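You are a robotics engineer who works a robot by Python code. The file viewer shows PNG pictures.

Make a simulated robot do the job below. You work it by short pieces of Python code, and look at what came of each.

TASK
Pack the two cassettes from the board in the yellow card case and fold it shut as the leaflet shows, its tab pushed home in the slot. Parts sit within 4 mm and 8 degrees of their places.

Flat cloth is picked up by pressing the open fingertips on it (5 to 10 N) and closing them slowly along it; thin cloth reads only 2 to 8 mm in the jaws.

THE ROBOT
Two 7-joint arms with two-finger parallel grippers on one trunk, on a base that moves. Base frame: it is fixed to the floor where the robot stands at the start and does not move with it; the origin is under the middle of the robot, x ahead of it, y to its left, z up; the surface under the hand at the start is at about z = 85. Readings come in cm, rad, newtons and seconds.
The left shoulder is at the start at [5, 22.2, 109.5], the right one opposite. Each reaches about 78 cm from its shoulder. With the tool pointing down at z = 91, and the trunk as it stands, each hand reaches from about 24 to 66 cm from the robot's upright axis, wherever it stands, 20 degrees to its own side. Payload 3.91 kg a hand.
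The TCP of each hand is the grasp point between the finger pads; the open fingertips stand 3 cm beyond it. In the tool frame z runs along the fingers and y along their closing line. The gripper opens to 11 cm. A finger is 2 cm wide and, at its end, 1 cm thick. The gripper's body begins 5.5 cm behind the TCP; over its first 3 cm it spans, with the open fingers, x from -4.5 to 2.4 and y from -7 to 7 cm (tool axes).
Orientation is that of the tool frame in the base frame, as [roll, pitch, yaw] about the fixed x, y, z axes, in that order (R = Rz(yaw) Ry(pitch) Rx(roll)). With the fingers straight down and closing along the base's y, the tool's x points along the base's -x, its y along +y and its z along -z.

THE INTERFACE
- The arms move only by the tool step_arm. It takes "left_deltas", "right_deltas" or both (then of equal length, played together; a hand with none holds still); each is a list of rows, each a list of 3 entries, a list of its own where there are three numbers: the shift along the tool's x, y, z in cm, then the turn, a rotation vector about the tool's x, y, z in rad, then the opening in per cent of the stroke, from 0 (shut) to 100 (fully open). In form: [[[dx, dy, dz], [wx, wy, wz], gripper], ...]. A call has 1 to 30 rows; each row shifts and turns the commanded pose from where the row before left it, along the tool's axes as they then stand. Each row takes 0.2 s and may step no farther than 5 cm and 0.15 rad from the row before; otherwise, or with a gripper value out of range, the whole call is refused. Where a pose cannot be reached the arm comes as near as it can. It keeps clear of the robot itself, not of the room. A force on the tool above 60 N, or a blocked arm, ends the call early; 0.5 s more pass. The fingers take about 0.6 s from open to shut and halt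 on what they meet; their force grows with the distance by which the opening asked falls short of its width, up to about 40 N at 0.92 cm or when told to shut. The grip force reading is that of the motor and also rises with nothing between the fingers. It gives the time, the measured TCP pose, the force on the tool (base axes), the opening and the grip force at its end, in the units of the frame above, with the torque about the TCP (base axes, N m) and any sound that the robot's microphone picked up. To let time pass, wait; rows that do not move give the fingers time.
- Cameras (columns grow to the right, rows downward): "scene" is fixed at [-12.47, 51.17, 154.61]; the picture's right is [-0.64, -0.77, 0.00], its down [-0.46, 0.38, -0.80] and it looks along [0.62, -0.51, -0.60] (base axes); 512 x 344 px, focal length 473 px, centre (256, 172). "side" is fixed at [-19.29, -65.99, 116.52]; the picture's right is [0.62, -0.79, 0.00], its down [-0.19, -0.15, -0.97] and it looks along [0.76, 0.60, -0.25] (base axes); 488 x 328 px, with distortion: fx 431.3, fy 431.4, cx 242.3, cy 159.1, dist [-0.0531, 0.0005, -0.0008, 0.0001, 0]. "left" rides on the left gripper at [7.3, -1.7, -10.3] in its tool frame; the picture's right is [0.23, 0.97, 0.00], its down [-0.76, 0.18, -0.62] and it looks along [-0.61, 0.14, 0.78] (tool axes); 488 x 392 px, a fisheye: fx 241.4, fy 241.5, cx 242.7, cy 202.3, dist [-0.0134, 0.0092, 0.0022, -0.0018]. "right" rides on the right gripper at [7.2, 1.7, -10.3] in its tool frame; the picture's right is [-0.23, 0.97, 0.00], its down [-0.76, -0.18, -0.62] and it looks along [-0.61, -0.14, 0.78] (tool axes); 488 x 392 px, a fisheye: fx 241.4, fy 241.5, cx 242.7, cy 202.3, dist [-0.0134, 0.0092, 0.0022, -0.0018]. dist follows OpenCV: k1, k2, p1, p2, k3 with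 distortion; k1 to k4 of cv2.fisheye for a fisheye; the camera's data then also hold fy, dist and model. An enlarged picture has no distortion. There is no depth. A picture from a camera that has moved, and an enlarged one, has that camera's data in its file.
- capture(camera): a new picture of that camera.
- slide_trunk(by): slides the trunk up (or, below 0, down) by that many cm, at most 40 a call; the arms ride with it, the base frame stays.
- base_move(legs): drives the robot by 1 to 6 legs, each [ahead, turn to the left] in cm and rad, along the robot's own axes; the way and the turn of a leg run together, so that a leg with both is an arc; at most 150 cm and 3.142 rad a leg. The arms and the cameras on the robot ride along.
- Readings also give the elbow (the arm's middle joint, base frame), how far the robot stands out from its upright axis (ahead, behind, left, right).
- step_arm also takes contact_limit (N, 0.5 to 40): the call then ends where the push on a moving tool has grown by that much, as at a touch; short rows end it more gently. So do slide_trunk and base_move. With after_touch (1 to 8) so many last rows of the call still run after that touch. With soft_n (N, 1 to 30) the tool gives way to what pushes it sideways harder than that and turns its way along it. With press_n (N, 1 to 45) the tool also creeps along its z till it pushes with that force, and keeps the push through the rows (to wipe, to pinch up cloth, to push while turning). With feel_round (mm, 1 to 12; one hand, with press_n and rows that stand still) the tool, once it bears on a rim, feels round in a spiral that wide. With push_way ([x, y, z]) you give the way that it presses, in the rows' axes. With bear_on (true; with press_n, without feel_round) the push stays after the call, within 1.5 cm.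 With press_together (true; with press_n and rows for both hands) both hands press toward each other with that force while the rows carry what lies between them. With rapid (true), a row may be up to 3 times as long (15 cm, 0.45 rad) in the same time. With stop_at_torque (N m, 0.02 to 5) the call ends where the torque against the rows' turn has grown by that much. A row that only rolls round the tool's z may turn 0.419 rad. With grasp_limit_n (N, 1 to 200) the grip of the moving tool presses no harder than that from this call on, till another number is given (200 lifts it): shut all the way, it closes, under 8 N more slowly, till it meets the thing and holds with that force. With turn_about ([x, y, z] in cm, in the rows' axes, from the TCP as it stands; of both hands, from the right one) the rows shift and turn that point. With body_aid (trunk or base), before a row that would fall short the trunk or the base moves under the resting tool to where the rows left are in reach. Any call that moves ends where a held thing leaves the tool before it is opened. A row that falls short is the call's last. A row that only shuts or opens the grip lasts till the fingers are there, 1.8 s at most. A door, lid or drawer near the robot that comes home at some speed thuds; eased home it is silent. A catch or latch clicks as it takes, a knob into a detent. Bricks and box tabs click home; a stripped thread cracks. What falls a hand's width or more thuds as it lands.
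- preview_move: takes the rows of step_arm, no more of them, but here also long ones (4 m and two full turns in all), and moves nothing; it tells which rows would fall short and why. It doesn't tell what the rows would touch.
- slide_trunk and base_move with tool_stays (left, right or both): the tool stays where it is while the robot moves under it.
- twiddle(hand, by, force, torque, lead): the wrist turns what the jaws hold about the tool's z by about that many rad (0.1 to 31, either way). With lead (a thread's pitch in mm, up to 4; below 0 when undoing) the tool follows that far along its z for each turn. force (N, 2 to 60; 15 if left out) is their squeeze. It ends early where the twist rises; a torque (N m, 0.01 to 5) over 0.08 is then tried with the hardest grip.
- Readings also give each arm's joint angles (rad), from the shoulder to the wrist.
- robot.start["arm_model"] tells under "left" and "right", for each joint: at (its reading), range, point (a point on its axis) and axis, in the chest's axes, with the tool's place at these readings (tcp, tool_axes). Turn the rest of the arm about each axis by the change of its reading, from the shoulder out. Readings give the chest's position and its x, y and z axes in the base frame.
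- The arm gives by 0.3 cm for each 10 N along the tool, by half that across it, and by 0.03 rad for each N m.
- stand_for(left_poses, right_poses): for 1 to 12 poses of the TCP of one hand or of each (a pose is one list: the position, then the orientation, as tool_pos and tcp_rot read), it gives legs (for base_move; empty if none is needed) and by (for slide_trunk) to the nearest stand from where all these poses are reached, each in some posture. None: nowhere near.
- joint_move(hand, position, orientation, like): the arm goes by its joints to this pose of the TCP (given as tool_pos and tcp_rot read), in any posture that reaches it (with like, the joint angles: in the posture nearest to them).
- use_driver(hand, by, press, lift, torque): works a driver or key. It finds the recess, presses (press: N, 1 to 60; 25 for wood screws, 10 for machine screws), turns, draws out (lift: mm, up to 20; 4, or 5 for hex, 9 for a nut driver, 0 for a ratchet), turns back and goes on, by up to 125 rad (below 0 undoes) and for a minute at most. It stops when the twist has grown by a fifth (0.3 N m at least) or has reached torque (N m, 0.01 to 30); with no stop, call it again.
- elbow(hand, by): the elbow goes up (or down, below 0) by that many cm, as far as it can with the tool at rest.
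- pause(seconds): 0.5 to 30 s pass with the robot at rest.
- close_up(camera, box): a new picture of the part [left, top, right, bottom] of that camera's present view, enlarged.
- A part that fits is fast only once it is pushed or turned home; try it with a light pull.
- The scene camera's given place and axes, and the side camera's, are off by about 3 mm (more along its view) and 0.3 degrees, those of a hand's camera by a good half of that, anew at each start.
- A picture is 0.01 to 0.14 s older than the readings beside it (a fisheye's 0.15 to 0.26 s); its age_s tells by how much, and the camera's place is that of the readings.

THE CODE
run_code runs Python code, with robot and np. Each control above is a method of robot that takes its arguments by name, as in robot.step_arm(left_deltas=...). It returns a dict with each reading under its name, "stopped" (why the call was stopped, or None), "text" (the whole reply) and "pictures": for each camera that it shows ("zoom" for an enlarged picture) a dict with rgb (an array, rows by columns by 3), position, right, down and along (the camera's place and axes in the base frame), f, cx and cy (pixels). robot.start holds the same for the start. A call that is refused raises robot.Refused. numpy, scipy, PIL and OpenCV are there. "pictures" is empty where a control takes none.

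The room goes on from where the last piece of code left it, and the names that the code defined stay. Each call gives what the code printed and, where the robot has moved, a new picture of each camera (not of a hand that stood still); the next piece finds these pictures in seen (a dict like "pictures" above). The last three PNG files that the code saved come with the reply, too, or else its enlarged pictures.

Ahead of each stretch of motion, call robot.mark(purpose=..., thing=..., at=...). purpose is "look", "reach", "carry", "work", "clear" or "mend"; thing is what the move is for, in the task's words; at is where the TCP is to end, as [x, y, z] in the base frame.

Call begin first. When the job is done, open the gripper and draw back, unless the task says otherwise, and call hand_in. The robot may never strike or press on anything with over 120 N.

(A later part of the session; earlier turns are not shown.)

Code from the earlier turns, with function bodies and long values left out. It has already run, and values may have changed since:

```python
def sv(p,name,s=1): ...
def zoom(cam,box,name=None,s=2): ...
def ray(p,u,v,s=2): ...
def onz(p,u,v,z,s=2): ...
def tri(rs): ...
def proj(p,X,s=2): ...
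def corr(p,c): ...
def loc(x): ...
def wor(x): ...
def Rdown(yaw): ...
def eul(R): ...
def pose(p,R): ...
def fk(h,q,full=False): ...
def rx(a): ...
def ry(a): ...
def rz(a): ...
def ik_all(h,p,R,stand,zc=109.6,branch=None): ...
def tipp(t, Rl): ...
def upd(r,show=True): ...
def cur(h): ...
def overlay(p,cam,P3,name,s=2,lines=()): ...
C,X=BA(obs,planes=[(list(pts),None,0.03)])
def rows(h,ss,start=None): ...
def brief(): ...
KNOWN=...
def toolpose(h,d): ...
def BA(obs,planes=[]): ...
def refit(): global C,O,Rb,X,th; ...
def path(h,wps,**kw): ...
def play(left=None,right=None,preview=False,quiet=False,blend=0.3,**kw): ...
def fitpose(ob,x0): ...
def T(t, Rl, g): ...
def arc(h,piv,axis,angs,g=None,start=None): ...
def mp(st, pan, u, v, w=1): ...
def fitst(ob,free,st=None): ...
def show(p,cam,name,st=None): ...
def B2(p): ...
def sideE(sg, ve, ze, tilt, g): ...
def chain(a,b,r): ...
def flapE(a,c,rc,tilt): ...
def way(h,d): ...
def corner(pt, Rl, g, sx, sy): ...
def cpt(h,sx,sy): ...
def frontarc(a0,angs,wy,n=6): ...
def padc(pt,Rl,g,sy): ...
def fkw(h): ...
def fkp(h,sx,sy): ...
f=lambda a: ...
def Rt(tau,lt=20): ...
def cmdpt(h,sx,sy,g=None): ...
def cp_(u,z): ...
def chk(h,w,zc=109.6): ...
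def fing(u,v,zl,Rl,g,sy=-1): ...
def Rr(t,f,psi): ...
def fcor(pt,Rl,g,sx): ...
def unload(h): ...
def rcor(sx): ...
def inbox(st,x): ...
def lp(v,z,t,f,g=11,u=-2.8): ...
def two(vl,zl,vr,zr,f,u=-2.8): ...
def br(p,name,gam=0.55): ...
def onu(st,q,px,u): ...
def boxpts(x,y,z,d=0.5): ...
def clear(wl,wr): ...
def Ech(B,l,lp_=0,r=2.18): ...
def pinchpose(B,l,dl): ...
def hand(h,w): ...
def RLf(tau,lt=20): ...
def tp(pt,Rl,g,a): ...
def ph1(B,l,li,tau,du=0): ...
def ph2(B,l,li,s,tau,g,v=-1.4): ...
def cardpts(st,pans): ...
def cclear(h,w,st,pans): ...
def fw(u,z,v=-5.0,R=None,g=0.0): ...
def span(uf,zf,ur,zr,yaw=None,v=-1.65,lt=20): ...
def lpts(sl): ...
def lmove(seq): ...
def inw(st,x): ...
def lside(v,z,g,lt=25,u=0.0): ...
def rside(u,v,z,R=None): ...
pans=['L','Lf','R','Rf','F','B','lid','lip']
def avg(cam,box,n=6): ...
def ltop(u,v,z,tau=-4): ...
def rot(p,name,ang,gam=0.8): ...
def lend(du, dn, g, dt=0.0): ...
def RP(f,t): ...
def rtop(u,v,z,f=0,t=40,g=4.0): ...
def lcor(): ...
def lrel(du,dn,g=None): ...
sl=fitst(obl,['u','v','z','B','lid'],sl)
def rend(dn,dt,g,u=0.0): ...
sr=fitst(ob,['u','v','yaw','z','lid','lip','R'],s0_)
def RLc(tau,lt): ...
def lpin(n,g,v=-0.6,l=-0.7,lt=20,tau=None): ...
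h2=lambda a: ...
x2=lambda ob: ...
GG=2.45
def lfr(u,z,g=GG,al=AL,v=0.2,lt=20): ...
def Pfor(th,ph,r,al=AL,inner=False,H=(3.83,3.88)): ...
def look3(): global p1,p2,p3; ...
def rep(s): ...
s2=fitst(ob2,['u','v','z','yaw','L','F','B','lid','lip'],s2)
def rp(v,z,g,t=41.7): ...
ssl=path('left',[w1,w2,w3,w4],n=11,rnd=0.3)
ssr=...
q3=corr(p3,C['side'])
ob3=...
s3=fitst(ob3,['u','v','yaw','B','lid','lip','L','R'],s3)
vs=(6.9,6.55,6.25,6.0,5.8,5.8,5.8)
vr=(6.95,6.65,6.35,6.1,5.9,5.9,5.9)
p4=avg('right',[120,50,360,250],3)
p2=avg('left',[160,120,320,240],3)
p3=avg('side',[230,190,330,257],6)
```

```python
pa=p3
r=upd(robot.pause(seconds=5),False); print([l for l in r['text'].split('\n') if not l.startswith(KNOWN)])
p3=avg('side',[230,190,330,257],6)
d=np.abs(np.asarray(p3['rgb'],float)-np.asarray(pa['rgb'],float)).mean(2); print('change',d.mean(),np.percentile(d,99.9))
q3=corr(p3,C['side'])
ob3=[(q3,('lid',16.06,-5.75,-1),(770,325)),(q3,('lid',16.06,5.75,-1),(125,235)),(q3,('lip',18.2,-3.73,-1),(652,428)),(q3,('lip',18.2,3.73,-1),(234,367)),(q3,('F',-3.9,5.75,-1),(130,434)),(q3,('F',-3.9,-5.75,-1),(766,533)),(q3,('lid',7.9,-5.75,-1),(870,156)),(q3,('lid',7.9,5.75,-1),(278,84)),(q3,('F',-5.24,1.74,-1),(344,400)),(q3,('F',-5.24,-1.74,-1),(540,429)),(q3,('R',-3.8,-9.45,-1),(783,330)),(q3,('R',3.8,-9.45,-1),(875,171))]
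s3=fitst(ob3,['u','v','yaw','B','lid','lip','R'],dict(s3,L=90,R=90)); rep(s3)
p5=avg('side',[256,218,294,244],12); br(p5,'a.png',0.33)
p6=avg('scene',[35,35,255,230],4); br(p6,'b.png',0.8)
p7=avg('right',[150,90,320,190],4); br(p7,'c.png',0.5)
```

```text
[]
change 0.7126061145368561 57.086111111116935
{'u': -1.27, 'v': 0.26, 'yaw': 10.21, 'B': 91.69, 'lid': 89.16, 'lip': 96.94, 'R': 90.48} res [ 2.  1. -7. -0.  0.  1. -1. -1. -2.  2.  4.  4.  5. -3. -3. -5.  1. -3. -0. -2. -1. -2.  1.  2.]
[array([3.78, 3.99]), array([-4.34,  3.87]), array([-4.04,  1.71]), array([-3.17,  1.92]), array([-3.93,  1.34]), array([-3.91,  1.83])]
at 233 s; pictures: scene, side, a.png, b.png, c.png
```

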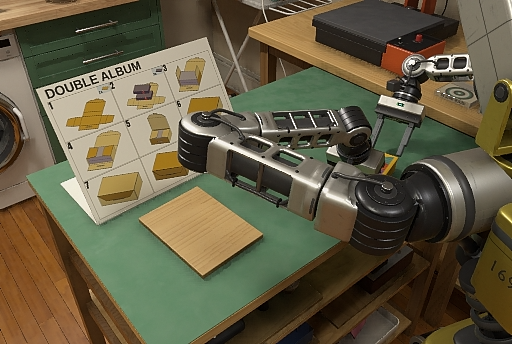

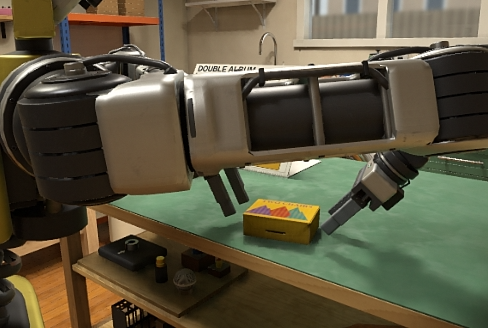

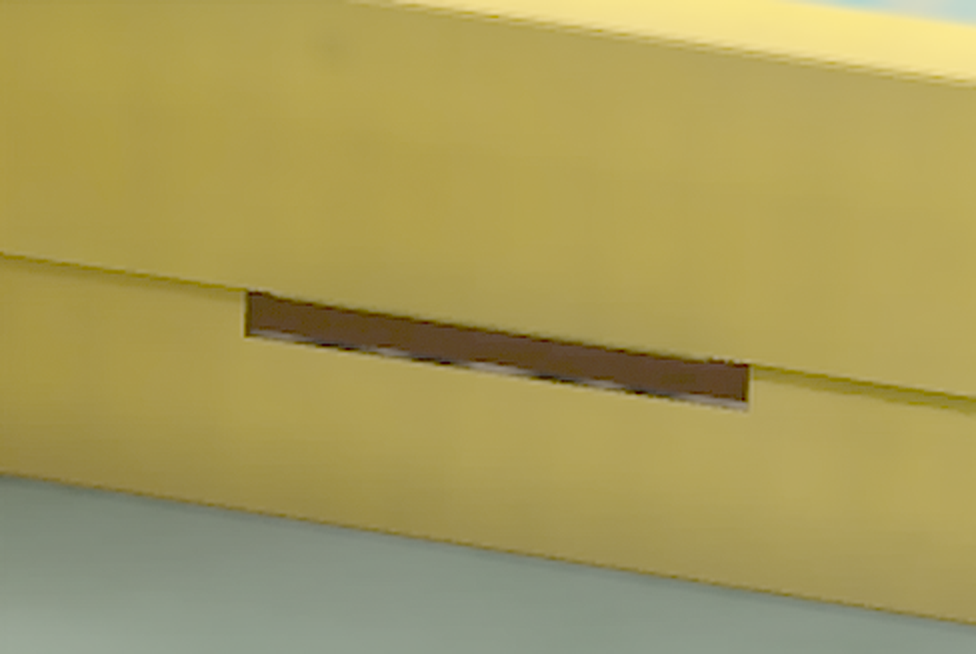

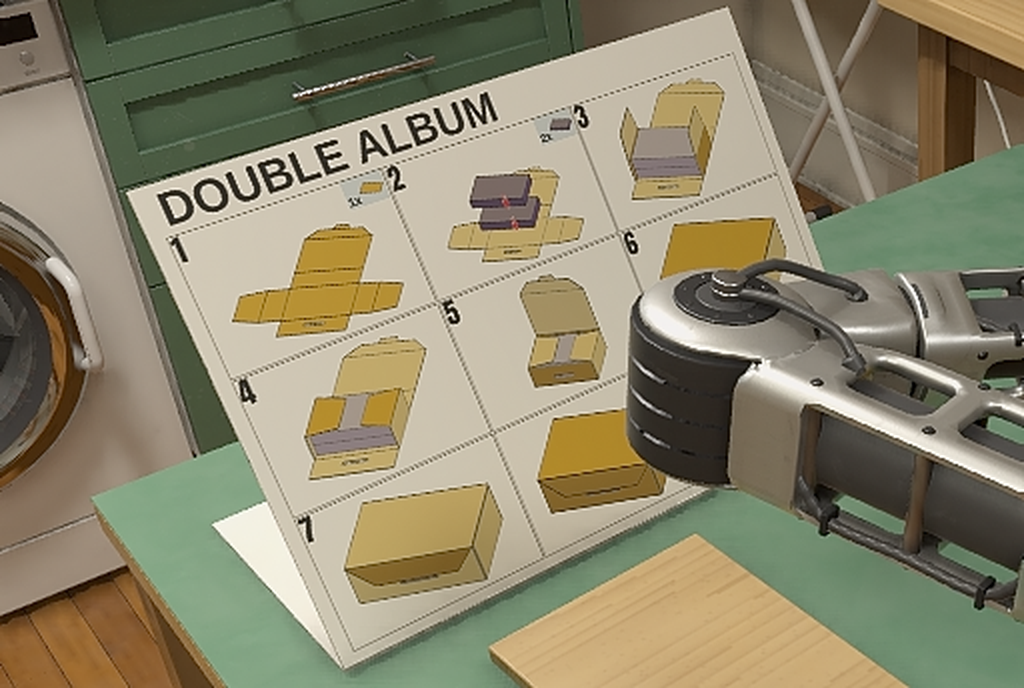

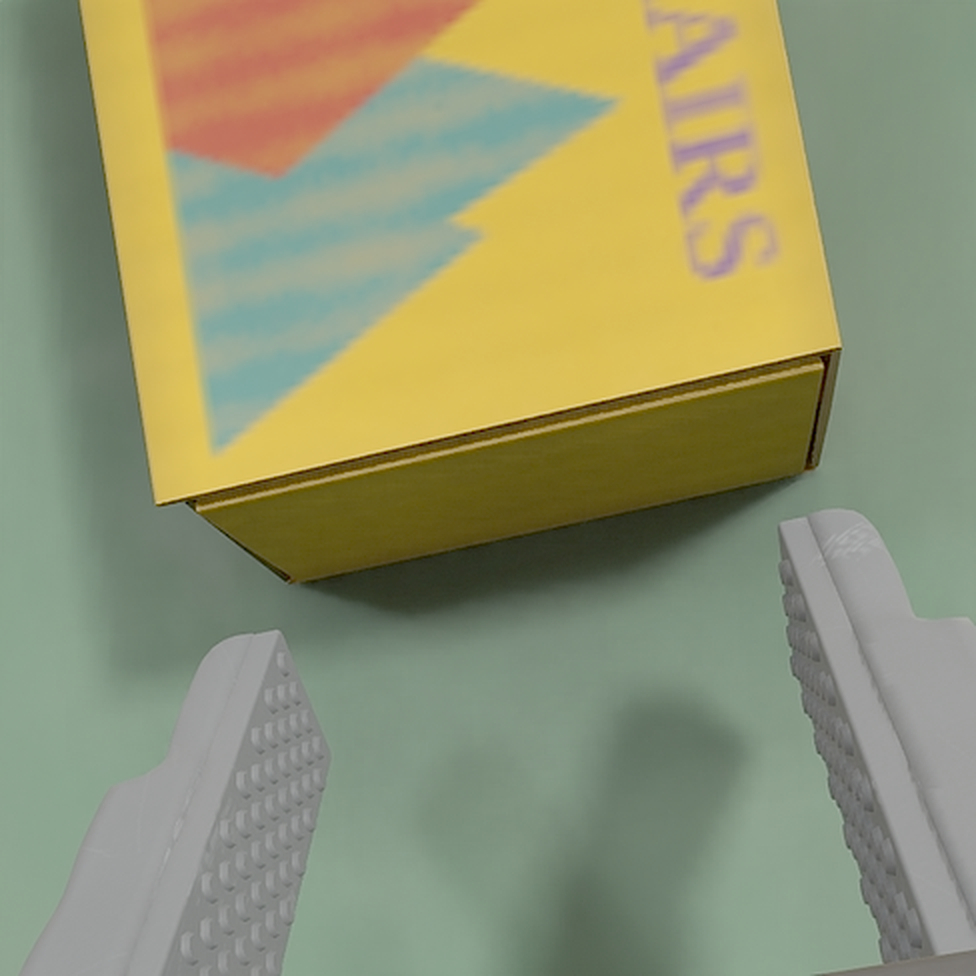

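```python
sv(np.clip(np.dstack([d]*3)*6,0,255),'a.png',2)
print('change on case',d[35:275,55:439].max())
sl.update(L=90,R=90,Lf=90,Rf=90); sr.update(L=90,R=90,Lf=90,Rf=90)
wl=tp(inw(sl,[-4.5,11,13]),RLc(-22,18),11,[-1,0,3]); wr=rp(-13.5,13,11)
ssl=path('left',[wl],n=7); ssr=path('right',[wr],n=7)
print([cclear('left',s,sl,pans) for s in ssl]); print([cclear('right',s,sr,pans) for s in ssr])
print([chk('left',s) for s in ssl],[chk('right',s) for s in ssr])
ok=play(left=ssl,right=ssr,preview=True)
```

```text
change on case 75.66666666666667
[1.97, 3.25, 4.94, 6.75, 8.58, 9.84, 10.38]
[2.3, 3.97, 5.9, 7.92, 9.97, 11.41, 12.04]
[(np.float64(24.9), [-40, -30, -20, -10, 0, 10, 20, 30, 40, 50]), (np.float64(23.7), [-30, -20, -10, 0, 10, 20, 30, 40, 50, 60]), (np.float64(22.8), [-20, -10, 0, 10, 20, 30, 40, 50, 60, 70]), (np.float64(22.2), []), (np.float64(21.9), []), (np.float64(21.8), []), (np.float64(21.9), [])] [(np.float64(49.4), [-50, -40, -30, -20, -10, 0, 10, 20, 30, 40, 50]), (np.float64(49.9), [-40, -30, -20, -10, 0, 10, 20, 30, 40, 50]), (np.float64(50.4), [-40, -30, -20, -10, 0, 10, 20, 30, 40, 50]), (np.float64(51.1), [-40, -30, -20, -10, 0, 10, 20, 30, 40, 50]), (np.float64(51.8), [-30, -20, -10, 0, 10, 20, 30, 40, 50]), (np.float64(52.4), [-30, -20, -10, 0, 10, 20, 30, 40, 50]), (np.float64(52.6), [-30, -20, -10, 0, 10, 20, 30, 40, 50])]
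every row is in reach
at 233 s; pictures: scene, side, a.png
```

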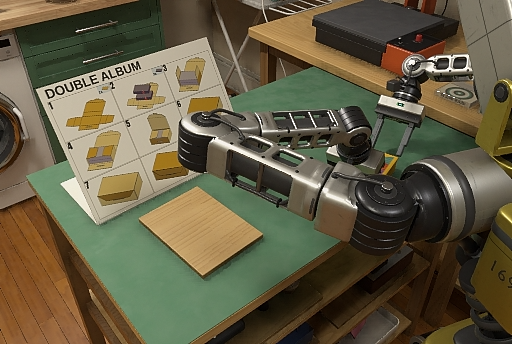

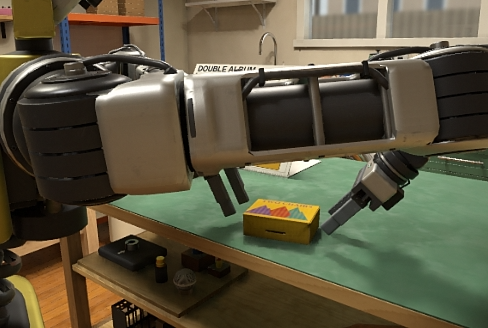

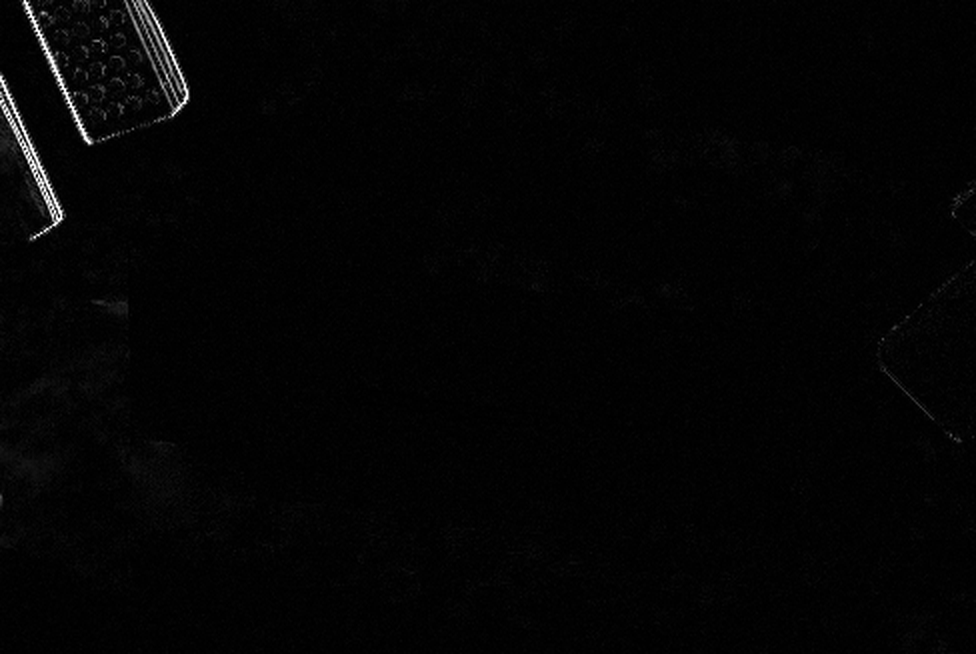

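```python
wl=tp(inw(sl,[-3.0,9.0,13]),RLc(-20,10),11,[-1,0,3])
ssl=path('left',[wl],n=7)
print([cclear('left',s,sl,pans) for s in ssl],[chk('left',s)[0] for s in ssl],[clear(a,b) for a,b in zip(ssl,ssr)])
assert min(chk('left',s)[0] for s in ssl)>23 and min(cclear('left',s,sl,pans) for s in ssl)>1.2
robot.mark(purpose='clear',thing='card case',at=[float(x) for x in wl[0]])
r=play(left=ssl,right=ssr)
p3=avg('side',[230,190,330,257],6); br(p3,'c.png',0.45)
p2=avg('left',[170,70,330,210],4); br(p2,'a.png',0.5)
p7=avg('right',[150,30,330,170],4); br(p7,'b.png',0.5)
```

```text
[1.79, 2.8, 4.2, 5.76, 7.35, 8.46, 8.94] [np.float64(25.4), np.float64(25.1), np.float64(25.2), np.float64(25.6), np.float64(26.2), np.float64(26.8), np.float64(27.0)] [15.5, 16.9, 18.3, 19.8, 21.3, 22.0, 22.2]
left err [0.07 0.   0.1 ] [-0.26  0.08  0.03]
right err [0.02 0.13 0.01] [-0.06  0.05 -0.1 ]
t 234.9 stopped None []
left tcp [ 33.28 -18.98 100.74] tip(box) [-5.61  9.74 12.96] rot [-82.38 -21.18  -6.93] F [-0.04  0.61 -0.2 ] M [ 0.01 -0.01 -0.02] gap 11.01 0.0 q [2.058, 0.394, -1.606, 2.306, 1.665, -1.571, 0.948]
right tcp [ 44.8  -43.42  99.59] tip(box) [  1.77 -13.5   12.35] rot [-82.01   7.14  41.15] F [-0.55  0.46  0.1 ] M [ 0.01 -0.03  0.  ] gap 11.0 0.1 q [1.81, 0.506, -1.901, 1.026, -0.569, 1.639, -1.751]
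at 235 s; pictures: scene, right, left, side, c.png, a.png, b.png
```

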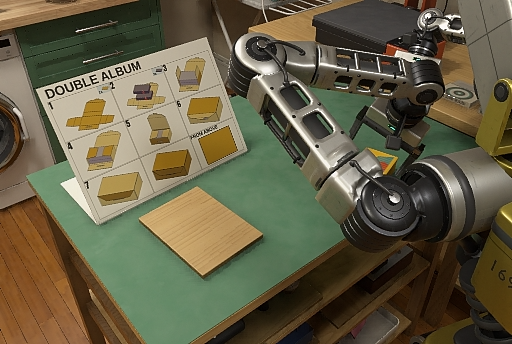

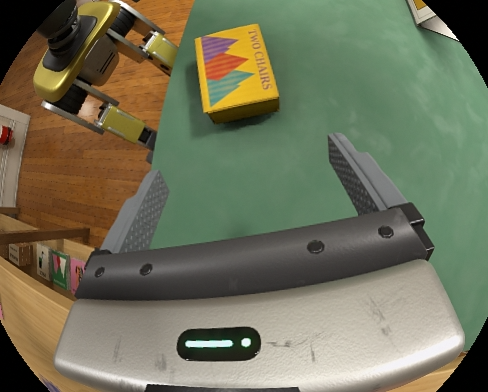

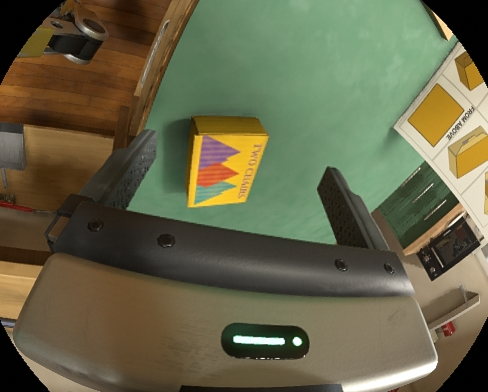

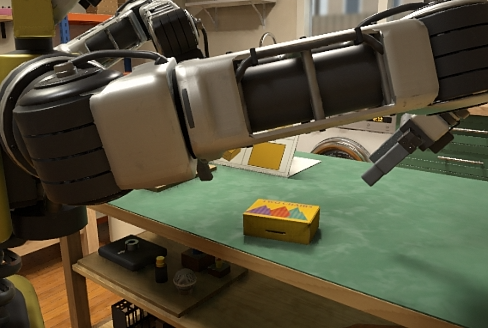

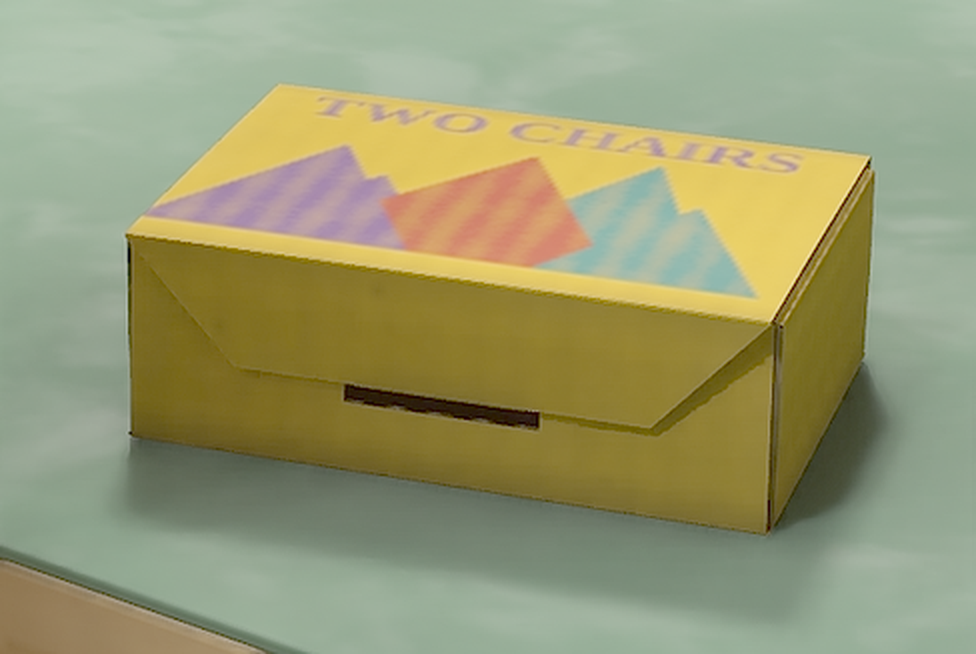

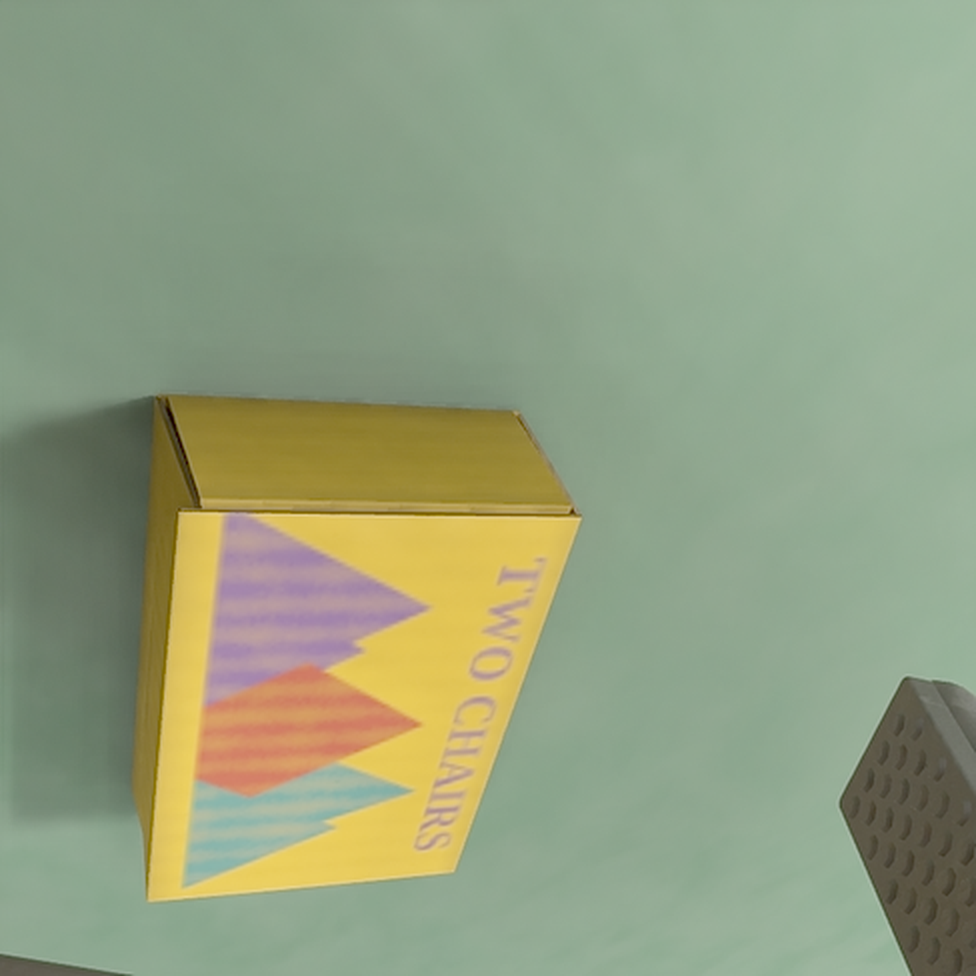

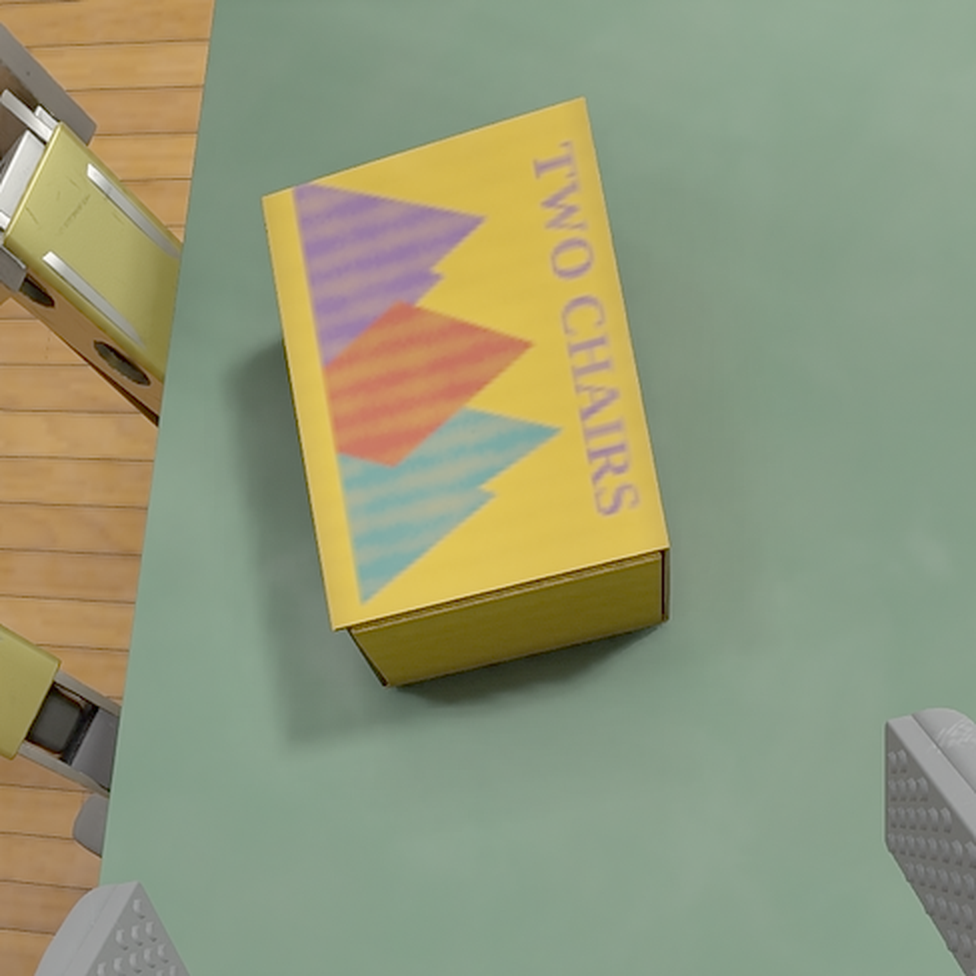

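```python
p8=avg('left',[172,110,222,160],10)
a=np.asarray(p8['rgb'],float); g=a.mean(2); lo,hi=np.percentile(g[150:480,170:230],[1,60])
br(p8,'a.png',0.6)
sv(np.clip(np.dstack([(a[...,0]-15)*3.2]*3),0,255),'b.png',2)
```

```text
at 235 s; pictures: a.png, b.png
```

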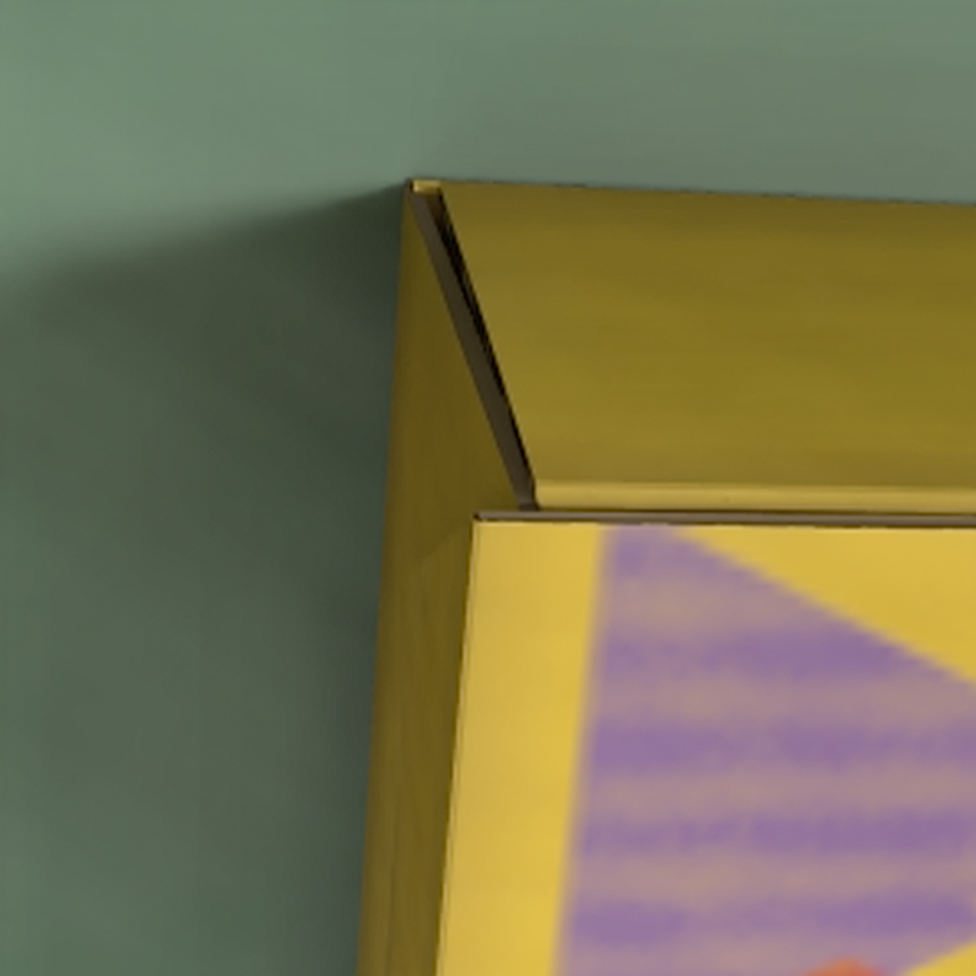

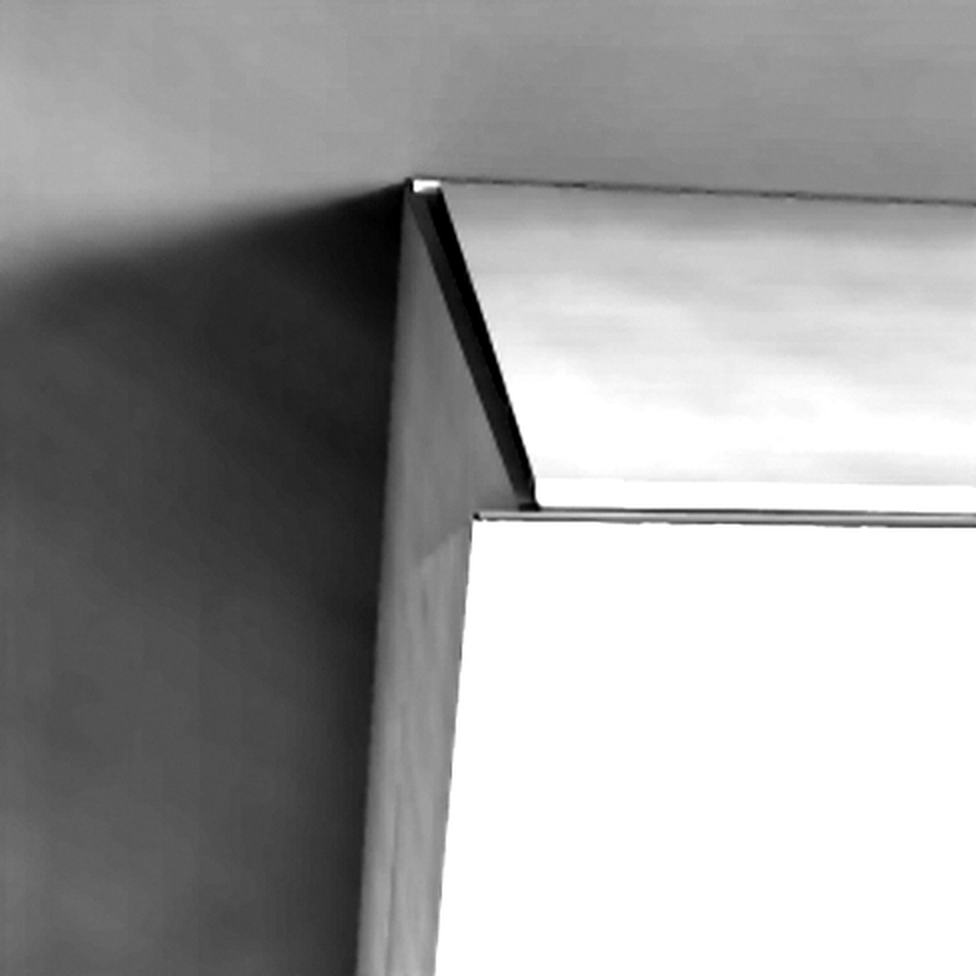

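```python
q8=corr(p8,C['left']); q2=corr(p2,C['left'])
ob=[(q8,('F',-3.85,5.75,-1),(407,183)),(q8,('F',-7.7,5.75,-1),(518,504)),(q8,('lip',15.98,5.72,-1),(472,519)),(q8,('lip',18.2,3.73,-1),(419,562)),(q8,('L',-3.75,9.42,-1),(535,480)),(q8,('L',-3.75,5.7,-1),(441,181)),
(q2,('lid',7.85,5.75,-1),(581,516)),(q2,('lid',7.85,-5.75,-1),(455,872)),(q2,('lid',16.07,-5.75,-1),(149,901)),(q2,('B',3.85,5.75,-1),(520,412)),(q2,('F',-3.85,-5.75,-1),(133,790))]
sf=fitst(ob,['u','v','z','yaw','L','F','B','lid','lip'],dict(s2,L=90)); rep(sf)
```

```text
{'u': -0.64, 'v': 0.52, 'z': -0.21, 'yaw': 11.43, 'L': 89.44, 'F': 91.09, 'B': 88.64, 'lid': 92.82, 'lip': 92.07} res [-1.  1. -0.  3. -0. -6. -0.  7.  4.  0. -2. -5. -1.  2.  1.  4.  2. -1. -9. -2.  2. -2.]
[array([3.99, 3.99]), array([-4.12,  3.79]), array([-3.99,  1.61]), array([-3.1 ,  1.75]), array([-3.95,  1.34]), array([-3.94,  1.83])]
at 235 s; pictures: none, as the robot has not moved
```

Request:
hand_in()

```text
Handed in.
```

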